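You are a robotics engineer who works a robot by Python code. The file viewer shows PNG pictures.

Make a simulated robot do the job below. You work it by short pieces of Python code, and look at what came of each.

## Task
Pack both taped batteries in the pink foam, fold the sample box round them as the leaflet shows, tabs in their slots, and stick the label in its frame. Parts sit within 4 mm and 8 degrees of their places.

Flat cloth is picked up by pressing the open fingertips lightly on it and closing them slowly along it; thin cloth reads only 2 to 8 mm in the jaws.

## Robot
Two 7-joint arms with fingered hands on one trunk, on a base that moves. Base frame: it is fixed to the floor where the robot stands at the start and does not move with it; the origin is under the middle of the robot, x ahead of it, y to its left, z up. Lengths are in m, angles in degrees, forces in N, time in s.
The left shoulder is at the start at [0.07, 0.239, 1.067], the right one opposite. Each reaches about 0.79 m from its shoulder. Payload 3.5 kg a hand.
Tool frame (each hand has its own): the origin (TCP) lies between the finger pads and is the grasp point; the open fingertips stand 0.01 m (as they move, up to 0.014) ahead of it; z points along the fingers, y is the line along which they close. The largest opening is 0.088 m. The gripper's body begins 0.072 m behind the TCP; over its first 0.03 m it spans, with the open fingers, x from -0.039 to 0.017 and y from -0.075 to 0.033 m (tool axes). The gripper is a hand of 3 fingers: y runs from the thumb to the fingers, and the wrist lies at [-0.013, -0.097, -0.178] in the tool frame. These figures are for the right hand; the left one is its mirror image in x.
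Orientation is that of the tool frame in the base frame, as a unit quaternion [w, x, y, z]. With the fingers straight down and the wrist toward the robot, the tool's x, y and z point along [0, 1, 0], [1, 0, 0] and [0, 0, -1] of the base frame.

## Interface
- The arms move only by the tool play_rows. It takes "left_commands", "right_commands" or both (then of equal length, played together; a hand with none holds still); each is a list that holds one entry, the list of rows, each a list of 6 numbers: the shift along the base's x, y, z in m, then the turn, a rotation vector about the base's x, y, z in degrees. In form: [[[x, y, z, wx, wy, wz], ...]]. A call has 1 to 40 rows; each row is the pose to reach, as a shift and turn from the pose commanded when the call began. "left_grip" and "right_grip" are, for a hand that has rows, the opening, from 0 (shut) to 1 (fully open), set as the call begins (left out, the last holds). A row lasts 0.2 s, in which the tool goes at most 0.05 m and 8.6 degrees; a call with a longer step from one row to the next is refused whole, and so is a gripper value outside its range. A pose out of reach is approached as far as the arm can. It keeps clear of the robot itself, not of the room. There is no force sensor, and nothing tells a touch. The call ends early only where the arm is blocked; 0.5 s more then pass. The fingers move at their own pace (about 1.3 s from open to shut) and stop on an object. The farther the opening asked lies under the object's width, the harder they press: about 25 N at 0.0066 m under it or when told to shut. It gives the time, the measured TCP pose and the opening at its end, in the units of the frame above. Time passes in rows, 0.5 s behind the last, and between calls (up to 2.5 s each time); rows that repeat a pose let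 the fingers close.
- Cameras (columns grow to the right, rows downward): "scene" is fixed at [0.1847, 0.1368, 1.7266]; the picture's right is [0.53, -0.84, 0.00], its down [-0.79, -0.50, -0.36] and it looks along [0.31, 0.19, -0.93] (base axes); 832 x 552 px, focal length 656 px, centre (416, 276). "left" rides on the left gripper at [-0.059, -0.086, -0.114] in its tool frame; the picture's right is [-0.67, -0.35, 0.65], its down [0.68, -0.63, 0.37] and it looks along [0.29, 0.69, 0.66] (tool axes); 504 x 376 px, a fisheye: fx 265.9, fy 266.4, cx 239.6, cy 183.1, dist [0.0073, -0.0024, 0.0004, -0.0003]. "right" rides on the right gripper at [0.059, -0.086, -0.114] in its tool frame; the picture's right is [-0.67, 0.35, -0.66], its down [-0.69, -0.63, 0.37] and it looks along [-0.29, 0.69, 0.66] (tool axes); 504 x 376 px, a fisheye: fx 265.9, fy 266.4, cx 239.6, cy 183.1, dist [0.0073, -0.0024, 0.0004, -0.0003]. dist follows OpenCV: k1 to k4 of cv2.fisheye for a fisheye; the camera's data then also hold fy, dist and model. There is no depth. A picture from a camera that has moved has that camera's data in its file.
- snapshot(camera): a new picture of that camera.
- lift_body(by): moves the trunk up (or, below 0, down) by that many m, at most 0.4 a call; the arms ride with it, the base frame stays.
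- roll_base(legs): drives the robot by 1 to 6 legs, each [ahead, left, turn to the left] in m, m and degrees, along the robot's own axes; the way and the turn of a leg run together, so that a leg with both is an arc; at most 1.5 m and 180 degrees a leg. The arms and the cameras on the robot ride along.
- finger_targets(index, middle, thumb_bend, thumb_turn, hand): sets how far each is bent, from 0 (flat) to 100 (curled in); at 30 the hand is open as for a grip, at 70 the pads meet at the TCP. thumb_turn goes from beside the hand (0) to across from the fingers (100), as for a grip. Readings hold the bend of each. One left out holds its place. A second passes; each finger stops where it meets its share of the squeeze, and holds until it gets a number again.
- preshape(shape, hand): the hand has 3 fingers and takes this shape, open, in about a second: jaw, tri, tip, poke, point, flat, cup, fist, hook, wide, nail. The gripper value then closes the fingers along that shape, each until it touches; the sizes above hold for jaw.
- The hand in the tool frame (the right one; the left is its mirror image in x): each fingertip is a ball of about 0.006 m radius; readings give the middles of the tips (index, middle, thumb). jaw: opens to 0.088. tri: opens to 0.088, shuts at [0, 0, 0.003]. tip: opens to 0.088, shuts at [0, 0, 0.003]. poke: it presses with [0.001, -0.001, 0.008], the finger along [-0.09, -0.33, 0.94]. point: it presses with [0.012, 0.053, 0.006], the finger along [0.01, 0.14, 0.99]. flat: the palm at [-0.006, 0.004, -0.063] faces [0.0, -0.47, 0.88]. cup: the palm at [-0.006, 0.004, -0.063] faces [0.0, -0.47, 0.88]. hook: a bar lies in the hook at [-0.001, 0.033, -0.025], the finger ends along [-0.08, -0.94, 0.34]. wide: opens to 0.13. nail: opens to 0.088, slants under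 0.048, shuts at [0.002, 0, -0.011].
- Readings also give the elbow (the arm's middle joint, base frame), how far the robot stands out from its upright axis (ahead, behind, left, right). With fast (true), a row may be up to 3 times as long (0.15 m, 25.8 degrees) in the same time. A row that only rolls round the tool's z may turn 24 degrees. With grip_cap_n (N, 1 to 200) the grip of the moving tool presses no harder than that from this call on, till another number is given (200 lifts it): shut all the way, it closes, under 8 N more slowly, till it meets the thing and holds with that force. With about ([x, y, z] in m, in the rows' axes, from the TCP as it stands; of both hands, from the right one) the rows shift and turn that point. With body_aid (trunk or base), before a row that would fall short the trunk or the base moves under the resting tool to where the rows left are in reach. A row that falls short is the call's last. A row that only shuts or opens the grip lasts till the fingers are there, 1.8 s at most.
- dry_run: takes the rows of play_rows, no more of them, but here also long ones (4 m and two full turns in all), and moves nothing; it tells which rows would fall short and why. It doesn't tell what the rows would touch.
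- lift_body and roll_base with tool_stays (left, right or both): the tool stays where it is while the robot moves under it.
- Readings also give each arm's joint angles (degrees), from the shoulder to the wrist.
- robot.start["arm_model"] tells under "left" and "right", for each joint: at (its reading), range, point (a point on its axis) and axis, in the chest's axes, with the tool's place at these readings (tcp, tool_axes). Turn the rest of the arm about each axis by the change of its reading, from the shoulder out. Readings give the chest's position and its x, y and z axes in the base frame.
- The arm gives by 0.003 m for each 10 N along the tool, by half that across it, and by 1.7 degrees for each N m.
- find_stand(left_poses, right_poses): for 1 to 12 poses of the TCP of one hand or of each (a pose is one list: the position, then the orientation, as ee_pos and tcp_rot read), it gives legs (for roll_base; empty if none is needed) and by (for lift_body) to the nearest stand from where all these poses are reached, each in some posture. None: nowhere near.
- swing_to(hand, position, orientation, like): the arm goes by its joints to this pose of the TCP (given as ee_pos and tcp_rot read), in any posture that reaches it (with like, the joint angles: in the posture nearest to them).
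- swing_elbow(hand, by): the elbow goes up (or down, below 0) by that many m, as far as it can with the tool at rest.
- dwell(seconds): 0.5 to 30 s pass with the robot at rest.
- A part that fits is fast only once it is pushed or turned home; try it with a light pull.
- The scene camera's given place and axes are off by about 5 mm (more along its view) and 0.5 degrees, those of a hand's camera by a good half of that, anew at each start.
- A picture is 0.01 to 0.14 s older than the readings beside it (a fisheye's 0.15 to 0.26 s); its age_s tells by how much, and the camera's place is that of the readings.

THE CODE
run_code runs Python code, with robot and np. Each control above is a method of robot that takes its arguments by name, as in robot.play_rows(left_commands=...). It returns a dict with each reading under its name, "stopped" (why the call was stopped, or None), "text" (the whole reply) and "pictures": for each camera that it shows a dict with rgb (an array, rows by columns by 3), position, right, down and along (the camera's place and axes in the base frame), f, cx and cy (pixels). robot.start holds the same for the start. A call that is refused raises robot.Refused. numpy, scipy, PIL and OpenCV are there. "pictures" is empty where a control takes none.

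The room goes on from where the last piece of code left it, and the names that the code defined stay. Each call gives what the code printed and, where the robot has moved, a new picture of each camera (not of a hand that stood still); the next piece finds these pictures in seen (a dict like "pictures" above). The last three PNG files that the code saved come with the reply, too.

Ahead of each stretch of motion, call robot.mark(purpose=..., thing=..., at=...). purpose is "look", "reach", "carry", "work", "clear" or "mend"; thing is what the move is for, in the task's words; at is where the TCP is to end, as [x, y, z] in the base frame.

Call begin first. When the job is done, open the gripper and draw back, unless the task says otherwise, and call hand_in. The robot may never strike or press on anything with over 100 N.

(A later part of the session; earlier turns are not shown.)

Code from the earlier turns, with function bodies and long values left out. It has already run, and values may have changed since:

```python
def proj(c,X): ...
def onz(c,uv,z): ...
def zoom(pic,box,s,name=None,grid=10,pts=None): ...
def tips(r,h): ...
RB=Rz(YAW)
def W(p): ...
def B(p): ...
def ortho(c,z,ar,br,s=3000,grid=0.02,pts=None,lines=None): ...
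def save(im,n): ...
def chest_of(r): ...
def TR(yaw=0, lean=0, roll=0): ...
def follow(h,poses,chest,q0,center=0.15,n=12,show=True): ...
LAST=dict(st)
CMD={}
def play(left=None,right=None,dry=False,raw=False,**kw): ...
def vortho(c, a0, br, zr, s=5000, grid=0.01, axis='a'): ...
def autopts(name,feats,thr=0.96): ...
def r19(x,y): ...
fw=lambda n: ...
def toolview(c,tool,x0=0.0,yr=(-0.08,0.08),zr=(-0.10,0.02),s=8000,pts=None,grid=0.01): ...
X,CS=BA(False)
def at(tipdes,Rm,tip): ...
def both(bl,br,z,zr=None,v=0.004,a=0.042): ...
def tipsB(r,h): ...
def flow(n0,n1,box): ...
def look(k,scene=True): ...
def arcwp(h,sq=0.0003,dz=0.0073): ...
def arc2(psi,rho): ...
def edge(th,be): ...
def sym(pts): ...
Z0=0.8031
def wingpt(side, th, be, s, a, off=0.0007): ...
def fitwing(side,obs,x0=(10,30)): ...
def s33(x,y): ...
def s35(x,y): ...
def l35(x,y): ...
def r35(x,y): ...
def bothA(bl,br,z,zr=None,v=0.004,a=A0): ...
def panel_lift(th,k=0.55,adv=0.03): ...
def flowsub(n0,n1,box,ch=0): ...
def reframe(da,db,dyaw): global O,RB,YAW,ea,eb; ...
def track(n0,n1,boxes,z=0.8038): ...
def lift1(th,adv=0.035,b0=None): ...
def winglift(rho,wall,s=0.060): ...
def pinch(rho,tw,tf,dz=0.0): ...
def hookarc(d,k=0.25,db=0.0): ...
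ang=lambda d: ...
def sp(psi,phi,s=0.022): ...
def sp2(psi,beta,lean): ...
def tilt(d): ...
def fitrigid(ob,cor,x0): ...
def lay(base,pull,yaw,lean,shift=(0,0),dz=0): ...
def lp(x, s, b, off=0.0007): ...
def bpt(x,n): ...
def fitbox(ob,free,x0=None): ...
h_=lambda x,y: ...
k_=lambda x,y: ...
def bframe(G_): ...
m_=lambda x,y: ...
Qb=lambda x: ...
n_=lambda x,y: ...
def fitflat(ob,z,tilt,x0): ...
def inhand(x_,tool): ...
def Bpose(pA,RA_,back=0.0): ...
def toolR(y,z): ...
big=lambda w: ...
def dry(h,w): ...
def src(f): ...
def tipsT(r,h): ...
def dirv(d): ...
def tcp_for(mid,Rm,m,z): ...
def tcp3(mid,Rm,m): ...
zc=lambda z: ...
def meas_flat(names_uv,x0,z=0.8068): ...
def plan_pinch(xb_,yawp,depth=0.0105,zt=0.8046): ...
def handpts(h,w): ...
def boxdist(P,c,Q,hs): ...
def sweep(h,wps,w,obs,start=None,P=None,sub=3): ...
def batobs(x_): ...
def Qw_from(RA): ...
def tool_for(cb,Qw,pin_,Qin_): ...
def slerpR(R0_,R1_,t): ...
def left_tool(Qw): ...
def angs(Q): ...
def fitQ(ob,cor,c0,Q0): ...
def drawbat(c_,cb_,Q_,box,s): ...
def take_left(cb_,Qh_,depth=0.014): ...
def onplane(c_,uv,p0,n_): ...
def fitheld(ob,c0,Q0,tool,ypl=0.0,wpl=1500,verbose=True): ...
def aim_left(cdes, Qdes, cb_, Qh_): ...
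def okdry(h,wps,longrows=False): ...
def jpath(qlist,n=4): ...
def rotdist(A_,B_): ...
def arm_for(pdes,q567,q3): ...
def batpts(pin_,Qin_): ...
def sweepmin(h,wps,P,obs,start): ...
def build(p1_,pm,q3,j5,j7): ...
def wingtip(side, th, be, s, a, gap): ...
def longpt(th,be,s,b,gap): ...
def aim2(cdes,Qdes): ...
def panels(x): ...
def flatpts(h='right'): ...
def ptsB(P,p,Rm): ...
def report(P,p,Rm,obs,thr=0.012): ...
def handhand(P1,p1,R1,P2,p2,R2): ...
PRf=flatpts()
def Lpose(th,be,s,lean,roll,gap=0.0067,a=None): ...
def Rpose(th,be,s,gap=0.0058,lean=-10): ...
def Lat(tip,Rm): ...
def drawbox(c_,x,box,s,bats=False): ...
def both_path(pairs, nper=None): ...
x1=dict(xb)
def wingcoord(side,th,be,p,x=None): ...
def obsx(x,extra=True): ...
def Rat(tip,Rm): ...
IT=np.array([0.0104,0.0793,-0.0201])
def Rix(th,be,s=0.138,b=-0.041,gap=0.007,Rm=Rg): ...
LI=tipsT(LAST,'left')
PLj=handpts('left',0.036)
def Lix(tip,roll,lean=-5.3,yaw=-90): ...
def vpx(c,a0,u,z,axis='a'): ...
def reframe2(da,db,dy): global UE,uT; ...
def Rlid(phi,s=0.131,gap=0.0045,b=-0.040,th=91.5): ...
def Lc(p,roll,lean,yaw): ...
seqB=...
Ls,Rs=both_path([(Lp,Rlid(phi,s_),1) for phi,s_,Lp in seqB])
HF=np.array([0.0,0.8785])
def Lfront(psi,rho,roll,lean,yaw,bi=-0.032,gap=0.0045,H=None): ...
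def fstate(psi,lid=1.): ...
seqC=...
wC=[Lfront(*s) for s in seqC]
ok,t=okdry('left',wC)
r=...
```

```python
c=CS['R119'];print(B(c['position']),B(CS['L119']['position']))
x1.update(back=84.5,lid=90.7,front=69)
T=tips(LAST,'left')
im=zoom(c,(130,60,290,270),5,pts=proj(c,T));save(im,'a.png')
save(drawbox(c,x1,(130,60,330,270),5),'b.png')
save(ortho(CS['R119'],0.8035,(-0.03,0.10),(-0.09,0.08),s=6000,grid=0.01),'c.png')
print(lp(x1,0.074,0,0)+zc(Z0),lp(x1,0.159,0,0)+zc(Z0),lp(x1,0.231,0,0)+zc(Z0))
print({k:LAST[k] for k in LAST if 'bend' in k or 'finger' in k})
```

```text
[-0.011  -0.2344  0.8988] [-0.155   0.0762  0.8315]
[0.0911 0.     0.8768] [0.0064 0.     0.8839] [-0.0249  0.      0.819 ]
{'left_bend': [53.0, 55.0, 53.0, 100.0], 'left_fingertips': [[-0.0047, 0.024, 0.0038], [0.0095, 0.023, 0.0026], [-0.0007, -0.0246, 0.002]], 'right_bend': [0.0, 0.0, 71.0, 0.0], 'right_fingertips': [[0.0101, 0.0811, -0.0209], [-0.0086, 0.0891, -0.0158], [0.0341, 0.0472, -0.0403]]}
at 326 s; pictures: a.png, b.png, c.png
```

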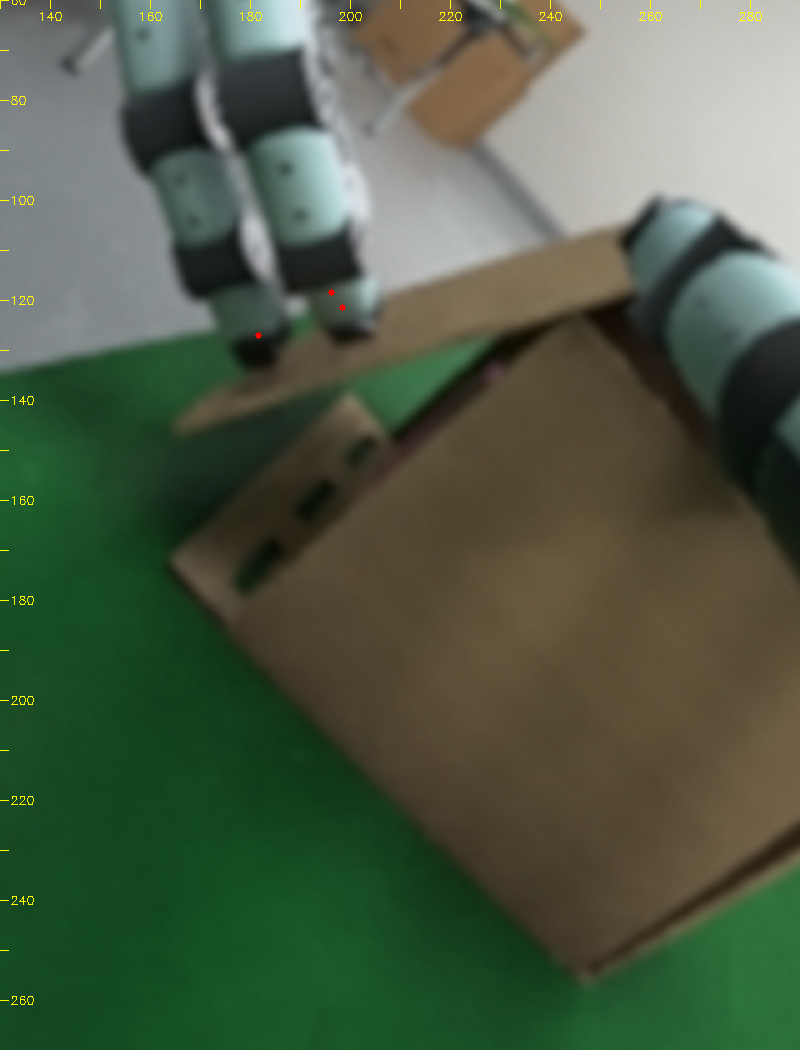

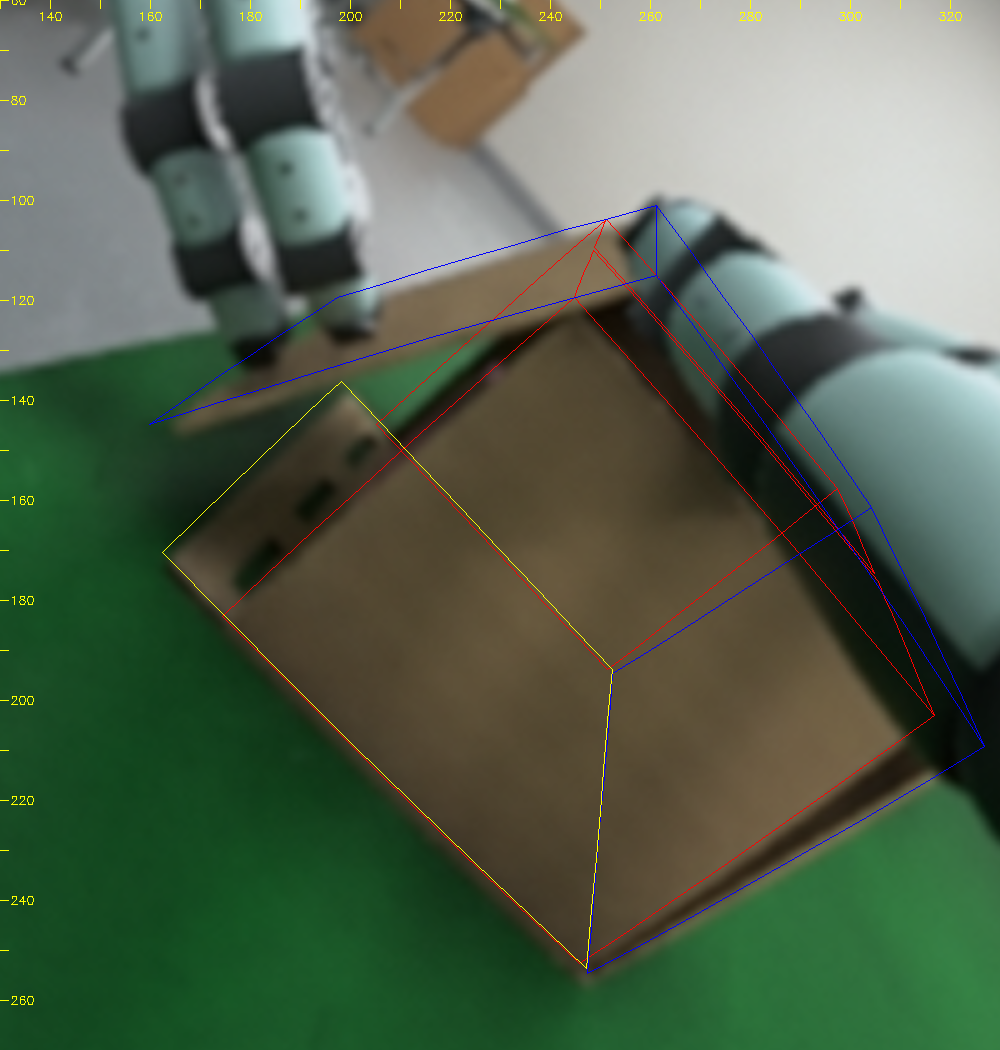

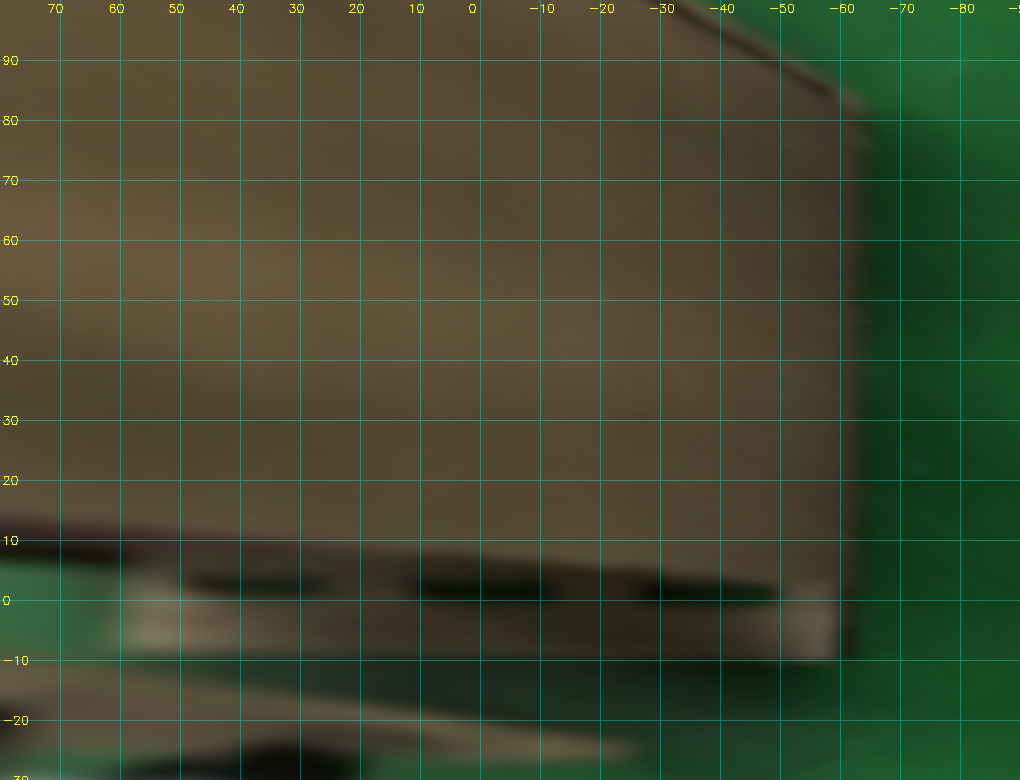

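```python
pL,RL_=B(CMD['left'][0]),CMD['left'][1]; pR,RR_=B(CMD['right'][0]),CMD['right'][1]
dl=[(0.0032,-0.0019),(0.0066,-0.0037),(0.0098,-0.0052),(0.0125,-0.0062),(0.0146,-0.0068),(0.0152,-0.007)]
dr=[(-0.002,0),(-0.0038,0),(-0.0052,-0.0002),(-0.0062,-0.0004),(-0.007,-0.0005),(-0.007,-0.0005)]
Ls,Rs=both_path([((pL+[l[0],0,l[1]],RL_),(pR+[r_[0],0,r_[1]],RR_),1) for l,r_ in zip(dl,dr)])
robot.mark(purpose='work',thing='bring the front wall upright with its tabs over the slots',at=Ls[-1][0].tolist())
r=play(left=Ls,right=Rs,raw=True)
print(tipsB(r,'right'),tipsB(r,'left'))
look(120)
save(vortho(CS['L120'],0.0,(-0.08,0.08),(0.79,0.90),s=7000),'b.png')
save(vortho(CS['R120'],-0.0593,(-0.06,0.10),(0.79,0.90),s=7500,axis='b'),'c.png')
```

```text
t 327.5 stopped None
left [-0.0103 -0.0094  0.8259] y [ 0.    -0.996  0.088] z [ 0.866 -0.044 -0.498] w 0.0353 q [29.6, 41.3, -53.8, 133.7, 12.4, -51.7, -11.4]
right [ 0.0322 -0.1042  0.8301] y [-0.052  0.903  0.427] z [-0.029  0.426 -0.904] w 0.0805 q [39.5, 47.0, -31.6, 105.1, -96.5, 66.8, 107.7]
   left meas-cmd mm [ 0.2 -0.9  1.5] deg [0.22 0.03 0.02]
   right meas-cmd mm [-1.3 -1.5 -1.8] deg [0.24 0.24 0.01]
[[ 0.0187 -0.0407  0.8842]
 [ 0.0366 -0.0299  0.8824]
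 [-0.0031 -0.0807  0.8868]] [[-0.0093 -0.0339  0.8221]
 [-0.0017 -0.0342  0.8339]
 [-0.0081  0.0134  0.8232]]
L120 tool [-0.0101 -0.009   0.8259] dev mm [[0.5, -0.2, 1.4], [-0.2, -0.4, 0.0], [-0.3, 0.6, -1.5]] [[0.01, -0.13, -0.06], [0.1, 0.08, 0.04], [-0.12, 0.05, 0.02]]
R120 tool [ 0.033  -0.1034  0.8313] dev mm [[0.3, -0.0, 0.5], [-0.8, -0.8, -1.2], [0.5, 0.8, 0.7]] [[0.05, -0.04, -0.04], [0.09, 0.14, 0.02], [-0.14, -0.1, 0.02]]
at 327 s; pictures: scene, right, left, b.png, c.png
```

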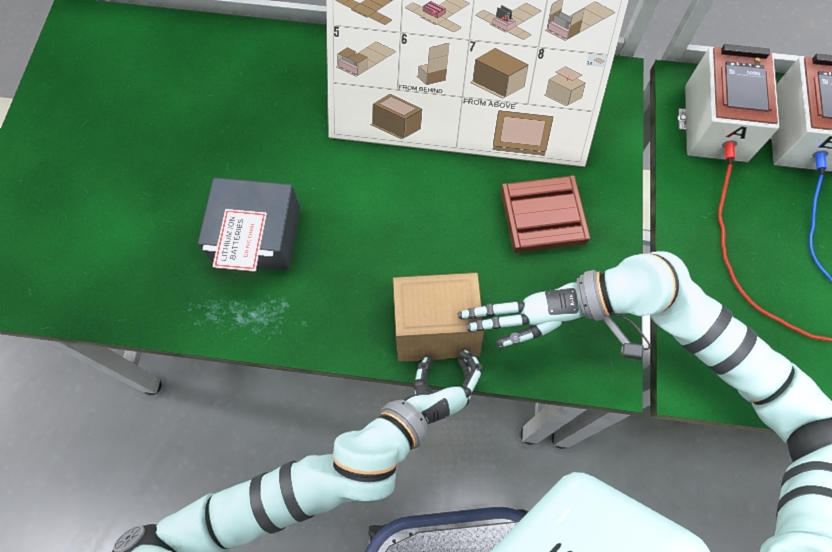

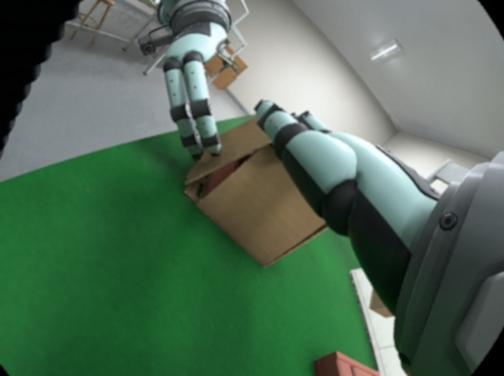

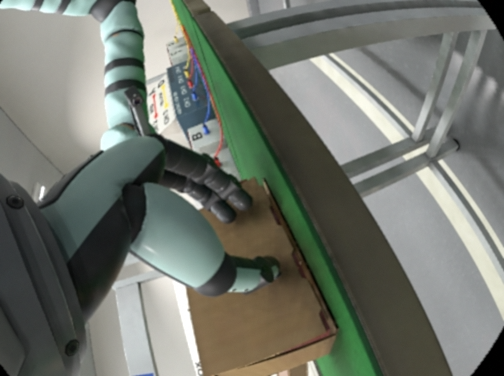

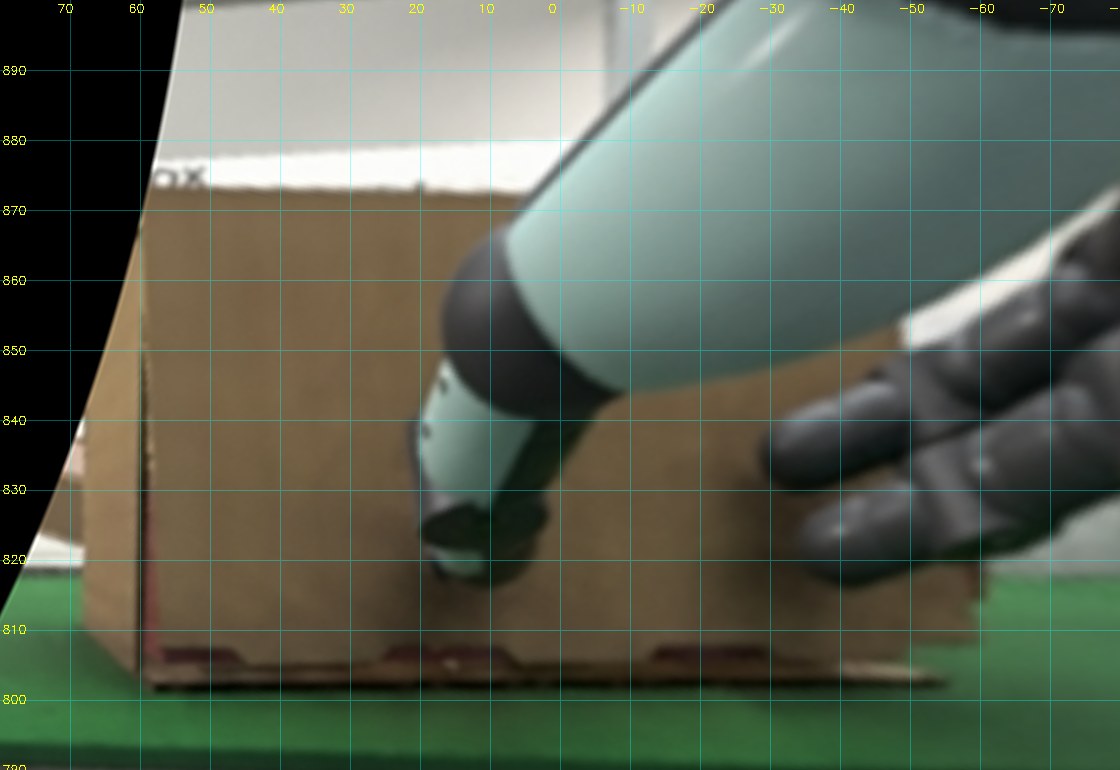

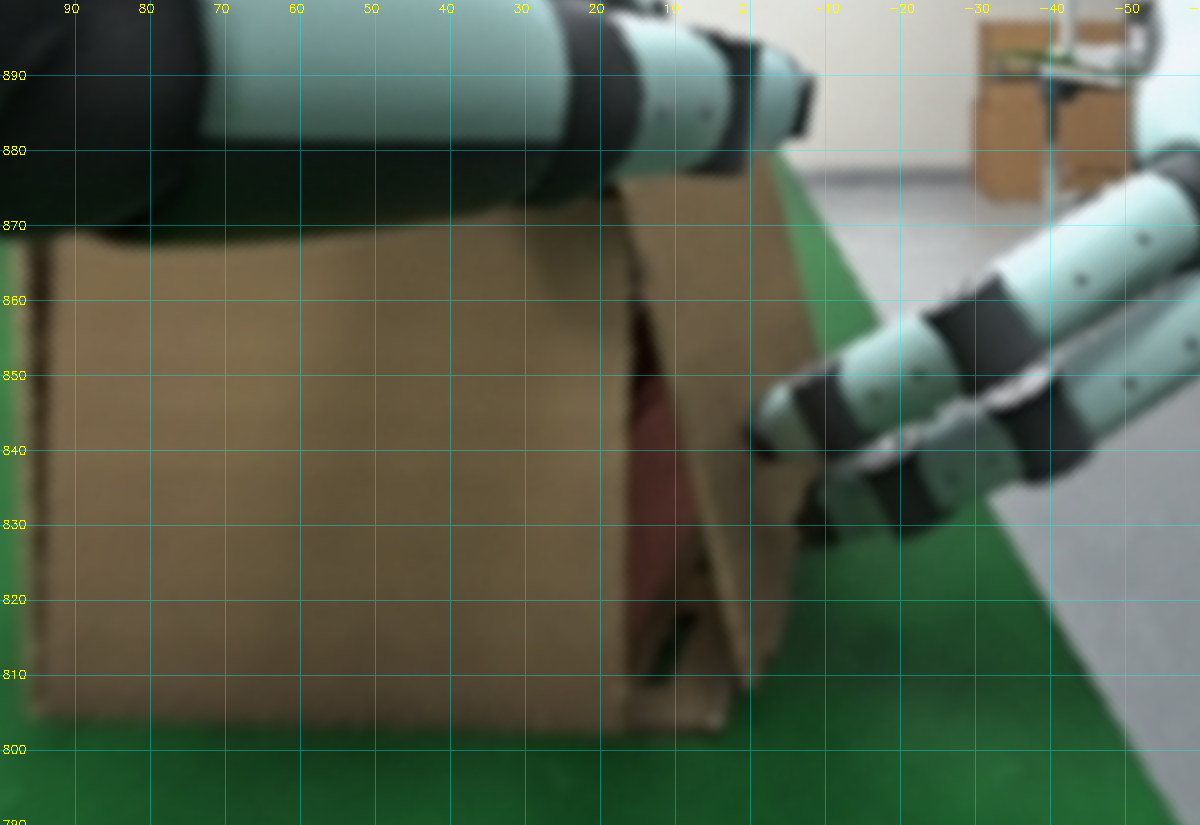

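```python
save(ortho(CS['R120'],0.803,(-0.02,0.11),(-0.09,0.08),s=6000,grid=0.01),'a.png')
save(ortho(CS['S120'],0.8775,(-0.03,0.12),(-0.10,0.10),s=5000,grid=0.01),'b.png')
save(ortho(CS['S119'],0.880,(-0.03,0.12),(-0.10,0.10),s=5000,grid=0.01),'c.png')
c=CS['R120']
for nm,u,z,zz in(('back bottom R',0.0955,0.8042,0.802),('lip R',0.0035,0.8025,0.802),('wall bottom front',0.0165,0.8022,0.802)):
    print(nm,B(onz(c,vpx(c,-0.0593,u,z,'b'),zz)))
```

```text
back bottom R [ 0.0982 -0.0552  0.802 ]
lip R [ 0.0036 -0.0584  0.802 ]
wall bottom front [ 0.0166 -0.0589  0.802 ]
at 327 s; pictures: a.png, b.png, c.png
```

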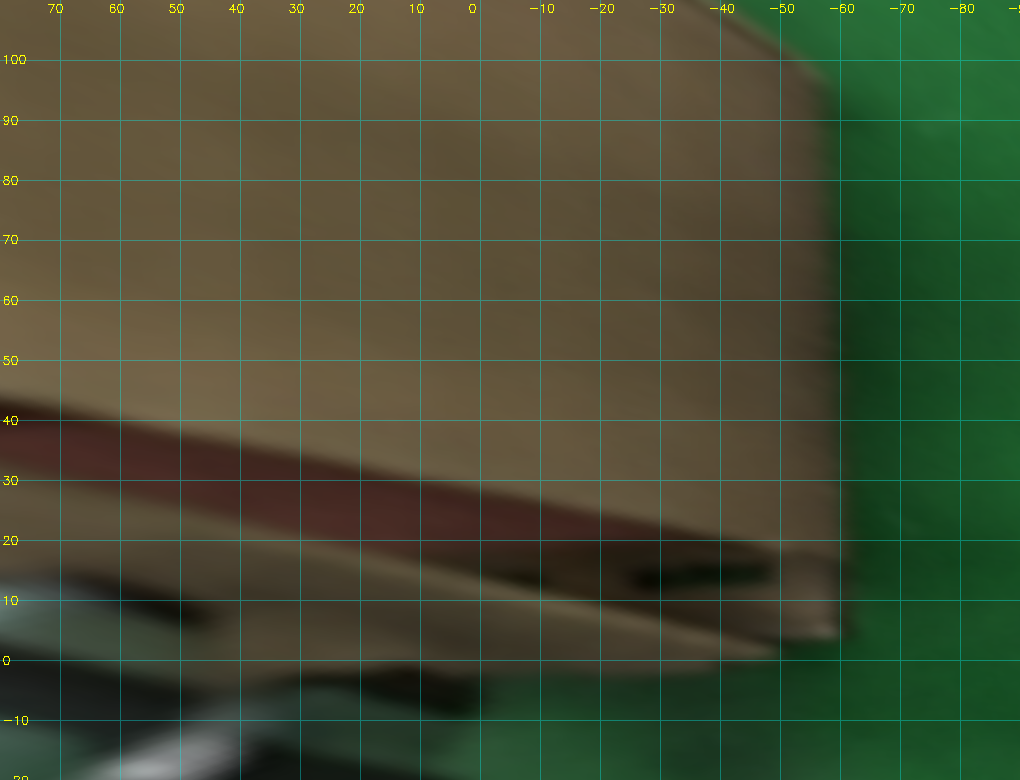

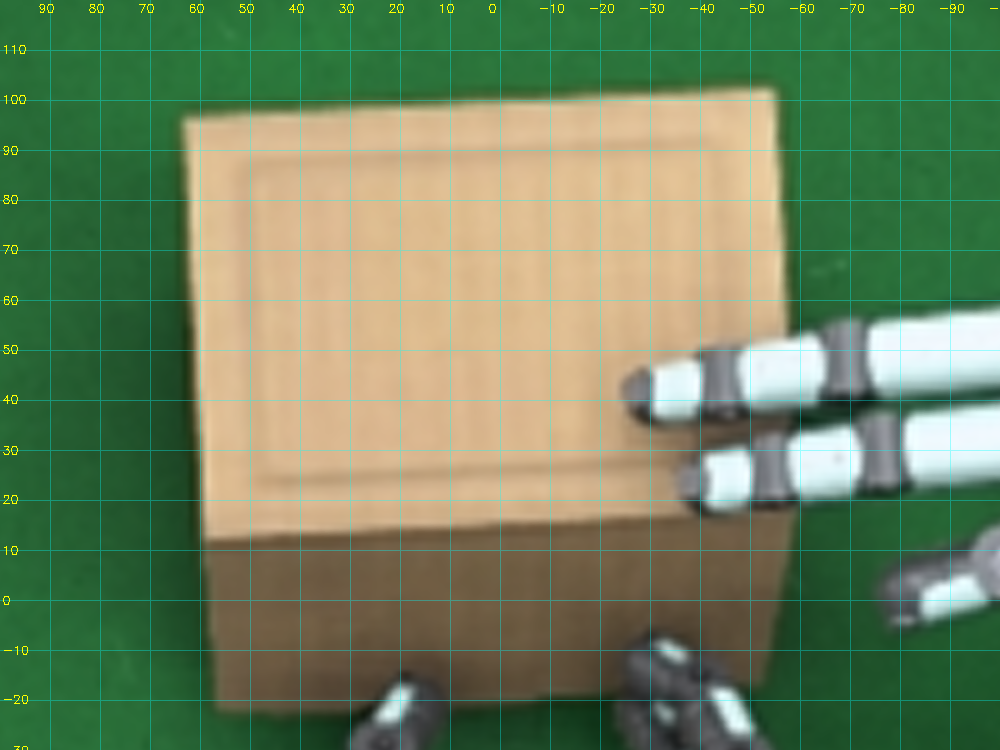

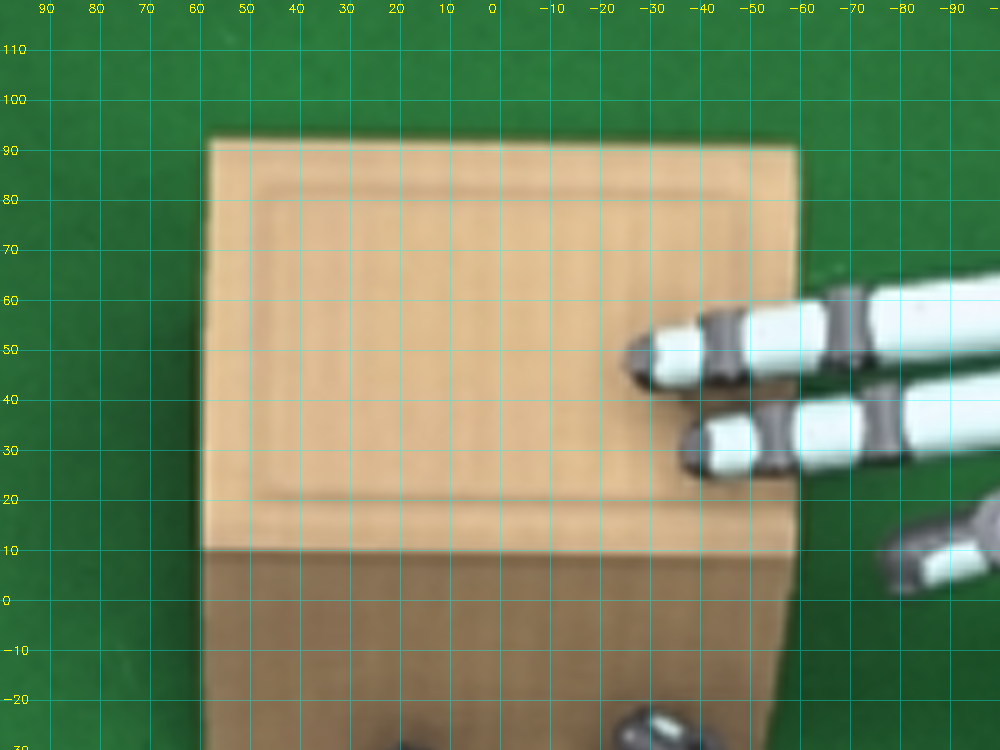

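```python
reframe2(0.0124,0.0013,2.6)
x1.update(back=87.7,lid=91.8,front=75.5)
print(lp(x1,0.074,0,0)+zc(Z0),lp(x1,0.159,0,0)+zc(Z0),lp(x1,0.231,0,0)+zc(Z0))
print('tips',tipsB(LAST,'left'),tipsB(LAST,'right'))
Rg=CMD['right'][1];print((RB.T@Rg).round(3))
i0=B(CMD['right'][0]+Rg@IT);print(i0)
def Ri(p,Rm=None): 
    Rm=Rg if Rm is None else Rm
    return (at(p,Rm,IT),Rm)
w=[Ri(i0+[0.001,0,0.004]),Ri(i0+[0.012,0.001,0.0055]),Ri(i0+[0.020,0.002,0.006])]
robot.mark(purpose='reach',thing='back wall of the box, to hold it as a stop',at=W(Ri((0.094,-0.036,0.864))[0]).tolist())
r=play(right=w)
look(121)
save(vortho(CS['L121'],-0.012,(-0.08,0.08),(0.79,0.90),s=7000),'b.png')
save(vortho(CS['R121'],-0.0593,(-0.06,0.10),(0.79,0.90),s=7500,axis='b'),'c.png')
```

```text
[0.087 0.    0.877] [0.002  0.     0.8778] [-0.0167  0.      0.8082]
tips [[-0.0233 -0.0341  0.8221]
 [-0.0157 -0.0348  0.8339]
 [-0.02    0.0131  0.8232]] [[ 0.0044 -0.0422  0.8842]
 [ 0.0228 -0.0323  0.8824]
 [-0.0192 -0.0813  0.8868]]
[[-1.    -0.013 -0.006]
 [-0.014  0.906  0.423]
 [ 0.     0.423 -0.906]]
[ 0.0051 -0.0416  0.8837]
t 328.6 stopped None
left [-0.0232 -0.0096  0.8259] y [-0.045 -0.995  0.088] z [ 0.863 -0.083 -0.498] w 0.0329 q [29.5, 41.3, -53.8, 133.7, 12.4, -51.8, -11.4]
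right [ 0.0366 -0.1048  0.8369] y [-0.011  0.904  0.427] z [-0.01   0.426 -0.904] w 0.0805 q [42.9, 45.9, -32.0, 100.7, -95.5, 68.4, 105.9]
   right meas-cmd mm [ 0.2 -2.  -1. ] deg [0.25 0.23 0.01]
L121 tool [-0.023  -0.0093  0.8259] dev mm [[0.4, -0.2, 1.4], [-0.2, -0.3, 0.0], [-0.2, 0.6, -1.5]] [[0.02, -0.12, -0.03], [0.1, 0.07, 0.02], [-0.12, 0.05, 0.01]]
R121 tool [ 0.0365 -0.1039  0.8376] dev mm [[0.0, -0.2, 0.4], [0.1, -0.9, -0.7], [-0.1, 1.1, 0.3]] [[0.07, 0.03, -0.0], [0.09, 0.1, 0.01], [-0.16, -0.13, -0.0]]
at 329 s; pictures: scene, right, b.png, c.png
```

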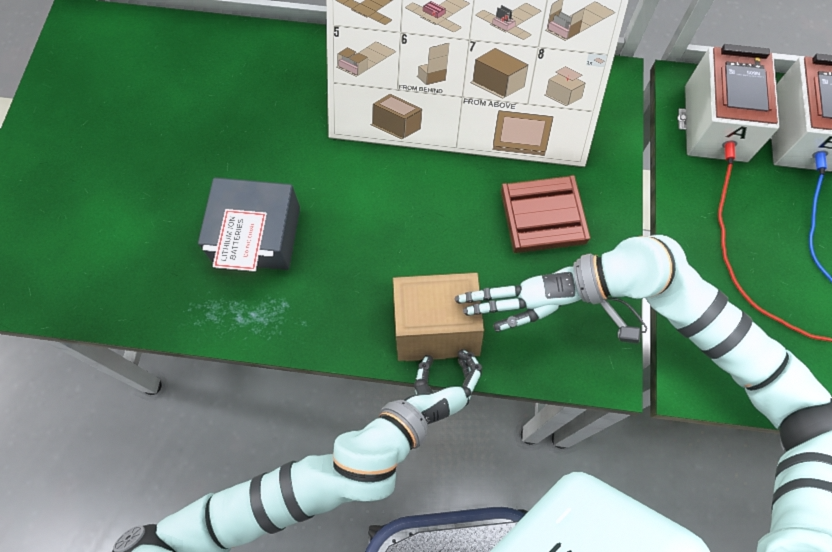

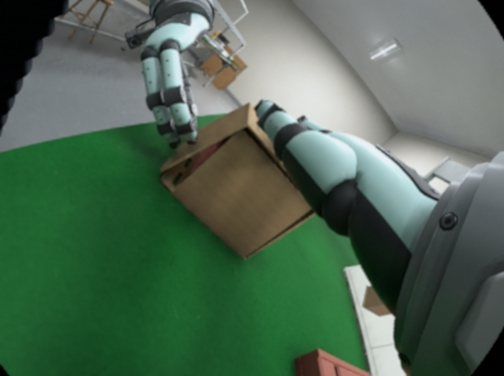

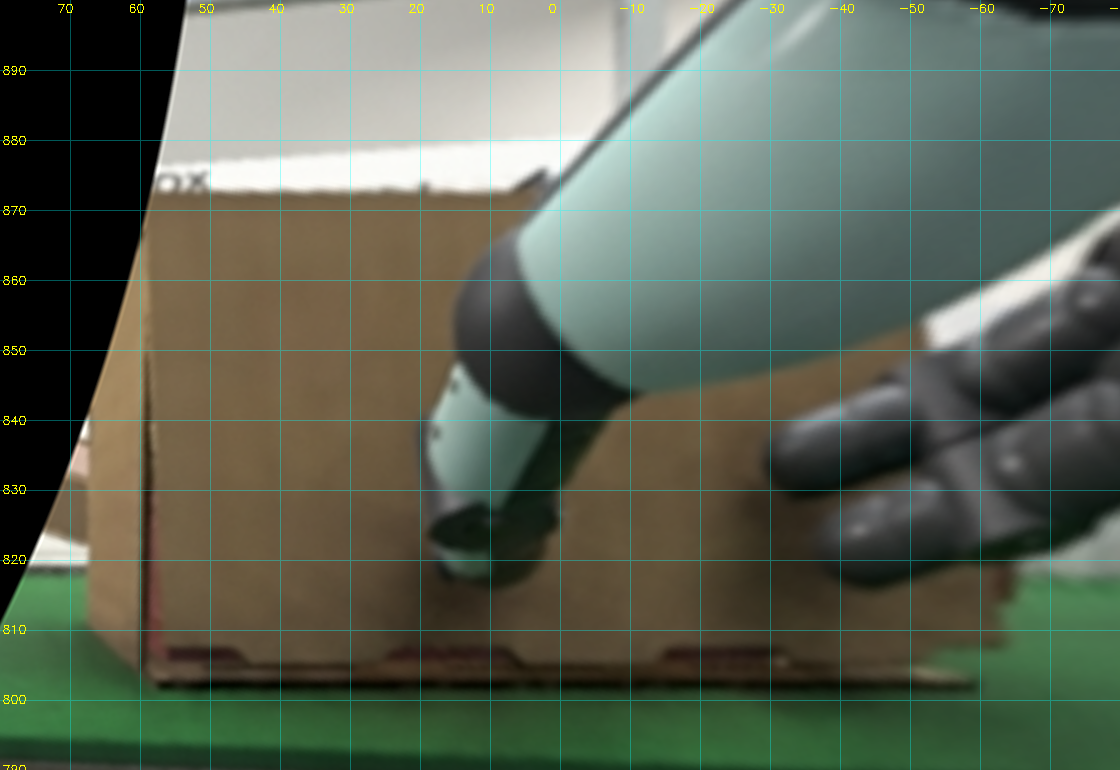

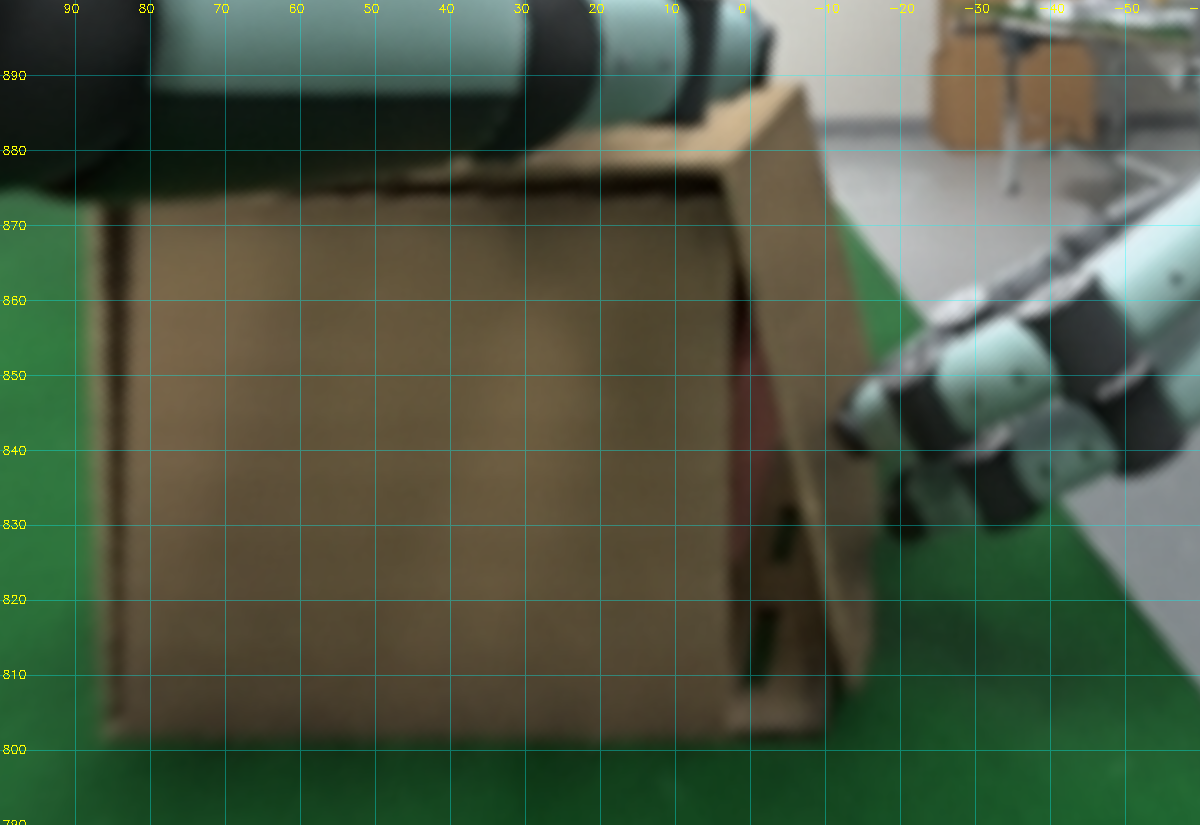

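```python
x1.update(back=87,lid=92.4,front=76.9)
Rs_=TR(100,-25)
w=[Ri((0.06,-0.038,0.891),TR(94,-25)),Ri((0.097,-0.035,0.890),TR(98,-25)),Ri((0.102,-0.033,0.878),Rs_),Ri((0.100,-0.031,0.866),Rs_),Ri((0.0965,-0.031,0.864),Rs_),Ri((0.0955,-0.031,0.864),Rs_)]
PRf3=PRf.copy()
sweep('right',w,0,obsx(x1),P=PRf)
print(report(PRf,*w[-1],obsx(x1),0.02))
ok,t=okdry('right',w);print(t)
if ok:
    r=play(right=w)
    print(tipsB(r,'right'),tipsB(r,'left'))
    look(122)
    save(vortho(CS['R122'],-0.0593,(-0.04,0.12),(0.79,0.90),s=7500,axis='b'),'c.png')
    save(ortho(CS['S122'],0.8775,(-0.04,0.13),(-0.10,0.10),s=5000,grid=0.01),'b.png')
```

```text
wallL      75.4 mm at TCP [ 0.117 -0.092  0.812] pt [-0.009  0.088 -0.016]
  flapL      26.5 mm at TCP [ 0.083 -0.1    0.839] pt [-0.009  0.088 -0.016]
  wallR      9.6 mm at TCP [ 0.117 -0.092  0.812] pt [ 0.041  0.043 -0.037]
  flapR      9.0 mm at TCP [ 0.036 -0.103  0.838] pt [-0.009  0.088 -0.016]
  back       2.6 mm at TCP [ 0.117 -0.092  0.812] pt [ 0.009  0.082 -0.023]
  lid        4.6 mm at TCP [ 0.117 -0.092  0.812] pt [ 0.009  0.068 -0.034]
  front      17.2 mm at TCP [ 0.046 -0.102  0.838] pt [ 0.041  0.043 -0.037]
  table      52.5 mm at TCP [ 0.118 -0.092  0.812] pt [ 0.02   0.002 -0.06 ]
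  rack       30.5 mm at TCP [ 0.118 -0.092  0.812] pt [-0.027 -0.06  -0.09 ]
  disp       206.5 mm at TCP [ 0.117 -0.092  0.812] pt [-0.009  0.088 -0.016]
 wallR 9.6@[41, 43, -37] flapR 9.4@[9, 79, -26] back 2.6@[9, 82, -23] lid 4.6@[9, 68, -34]
every row is in reach
right fingertips at the last pose, as now bent (base frame): [[0.507, 0.265, 0.864], [0.512, 0.285, 0.863], [0.517, 0.22, 0.867]]
t 330.3 stopped None
left [-0.0232 -0.0094  0.8258] y [-0.044 -0.995  0.091] z [ 0.863 -0.084 -0.498] w 0.035 q [29.5, 41.3, -53.8, 133.8, 12.3, -51.8, -11.4]
right [ 0.1179 -0.0924  0.8096] y [-0.157  0.89   0.428] z [-0.076  0.421 -0.904] w 0.0805 q [59.7, 35.6, -40.0, 64.9, -88.3, 84.0, 75.8]
   right meas-cmd mm [ 1.1 -0.8 -2.7] deg [0.32 0.18 0.03]
[[ 0.0983 -0.0315  0.8628]
 [ 0.1136 -0.0182  0.862 ]
 [ 0.08   -0.0733  0.8663]] [[-0.0233 -0.0339  0.822 ]
 [-0.017  -0.0326  0.834 ]
 [-0.0204  0.0155  0.8226]]
L122 tool [-0.023  -0.0091  0.8258] dev mm [[0.5, -0.2, 1.4], [-0.2, -0.3, -0.0], [-0.3, 0.4, -1.4]] [[0.06, -0.11, -0.05], [-0.0, 0.07, 0.07], [-0.06, 0.05, -0.02]]
R122 tool [ 0.1176 -0.0921  0.811 ] dev mm [[0.7, -0.3, 0.2], [0.2, -0.3, -1.4], [-0.9, 0.5, 1.2]] [[0.2, -0.01, 0.02], [0.06, 0.09, 0.01], [-0.26, -0.09, -0.03]]
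at 330 s; pictures: scene, right, c.png, b.png
```

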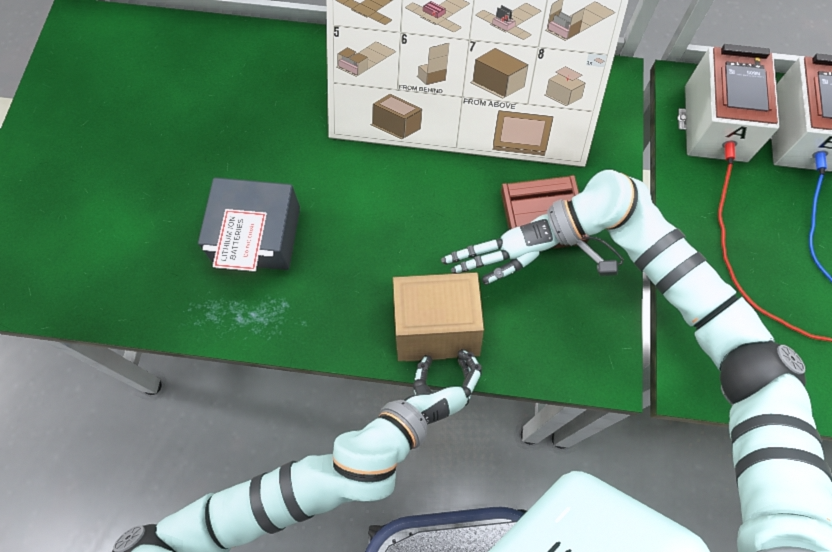

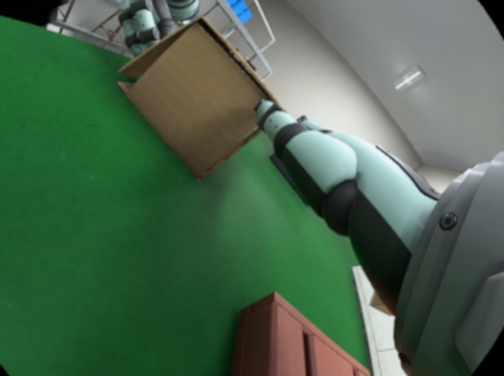

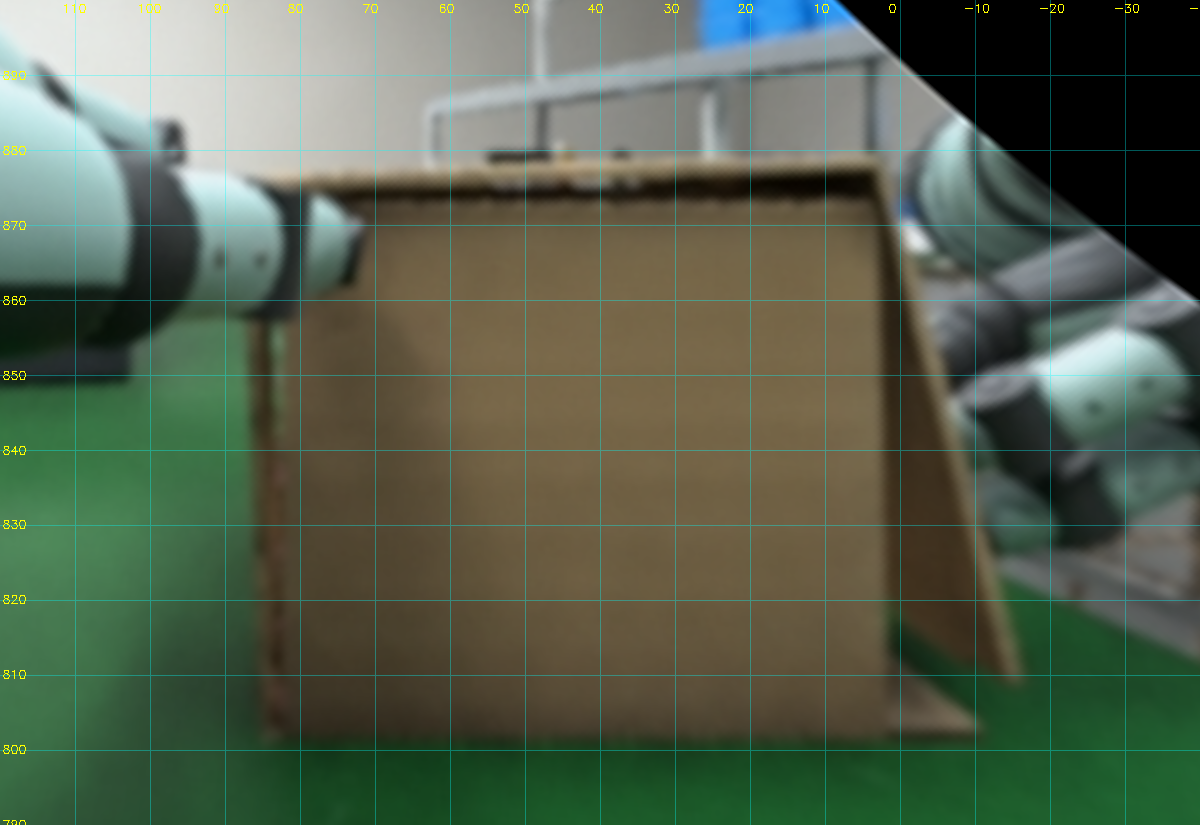

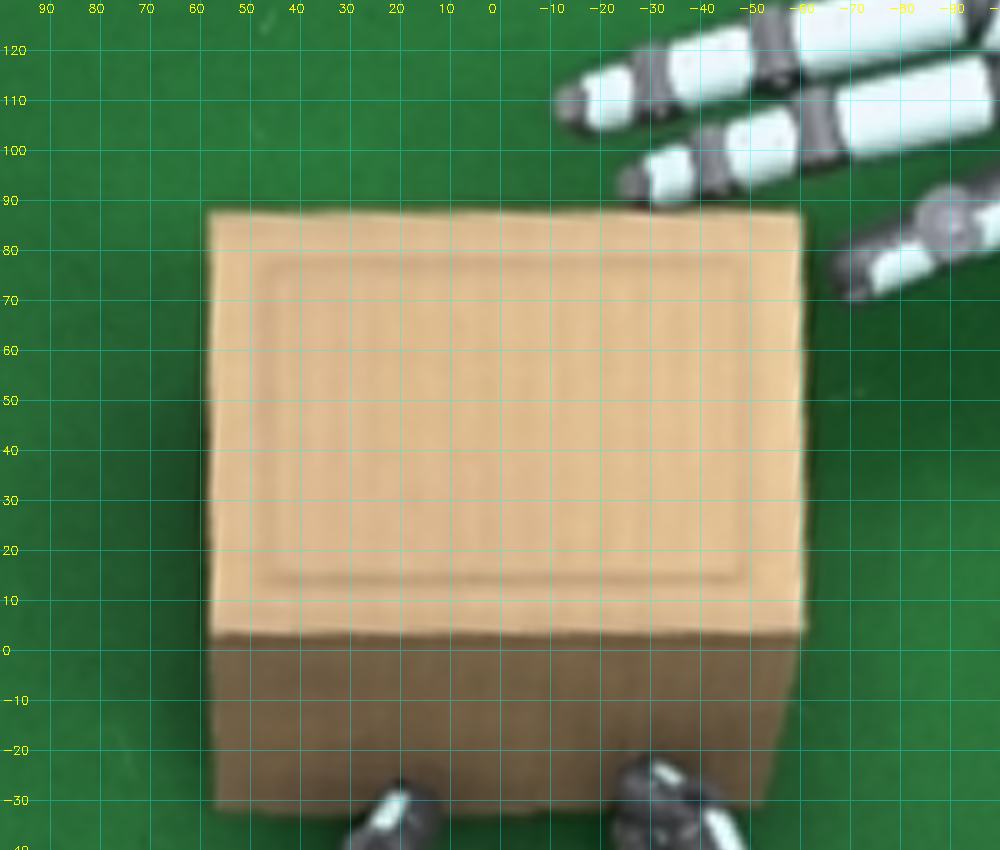

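```python
pL,RL_=B(CMD['left'][0]),CMD['left'][1]; pR,RR_=B(CMD['right'][0]),CMD['right'][1]
dl=[(0,0),(0.0015,0.0002),(0.004,0.0005),(0.0065,0.0007),(0.0085,0.0007),(0.0096,0.0006),(0.0098,0.0006)]
dr=[-0.0035,-0.0055,-0.0065,-0.007,-0.0075,-0.0075,-0.0075]
Ls,Rs=both_path([((pL+[l[0],0,l[1]],RL_),(pR+[r_,0,0],RR_),1) for l,r_ in zip(dl,dr)])
robot.mark(purpose='work',thing='bring the front wall upright with its tabs over the slots',at=Ls[-1][0].tolist())
r=play(left=Ls,right=Rs,raw=True)
print(tipsB(r,'right'),tipsB(r,'left'))
look(123)
save(vortho(CS['L123'],0.0,(-0.08,0.08),(0.79,0.90),s=7000),'b.png')
save(vortho(CS['R123'],-0.0593,(-0.04,0.12),(0.79,0.90),s=7500,axis='b'),'c.png')
save(ortho(CS['S123'],0.8035,(-0.04,0.13),(-0.10,0.10),s=5000,grid=0.01),'a.png')
```

```text
t 332.2 stopped None
left [-0.0146 -0.0093  0.8242] y [-0.046 -0.995  0.088] z [ 0.863 -0.084 -0.497] w 0.0326 q [30.9, 41.3, -53.6, 132.4, 13.3, -50.9, -11.6]
right [ 0.1092 -0.0932  0.8102] y [-0.15   0.891  0.428] z [-0.079  0.421 -0.904] w 0.0002 q [58.3, 36.6, -39.6, 68.2, -88.4, 82.8, 78.1]
   left meas-cmd mm [-1.1 -0.5 -0.8] deg [ 0.25 -0.06 -0.05]
   right meas-cmd mm [ 0.  -1.6 -2.1] deg [ 0.26  0.5  -0.26]
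[[ 0.0892 -0.0313  0.8637]
 [ 0.1057 -0.019   0.8625]
 [ 0.0718 -0.0739  0.8671]] [[-0.0148 -0.0337  0.8204]
 [-0.0084 -0.0321  0.8336]
 [-0.0107  0.0143  0.8206]]
L123 tool [-0.014  -0.0095  0.8251] dev mm [[0.1, -1.1, 1.1], [-0.6, 0.3, -0.9], [0.5, 0.8, -0.1]] [[-0.01, -0.06, -0.09], [0.13, -0.0, 0.02], [-0.12, 0.06, 0.07]]
R123 tool [ 0.1097 -0.0924  0.8115] dev mm [[0.8, 0.1, 0.5], [-0.4, -0.9, -1.3], [-0.4, 0.8, 0.8]] [[0.18, 0.03, 0.02], [0.04, 0.23, -0.14], [-0.22, -0.27, 0.12]]
at 332 s; pictures: scene, right, left, b.png, c.png, a.png
```

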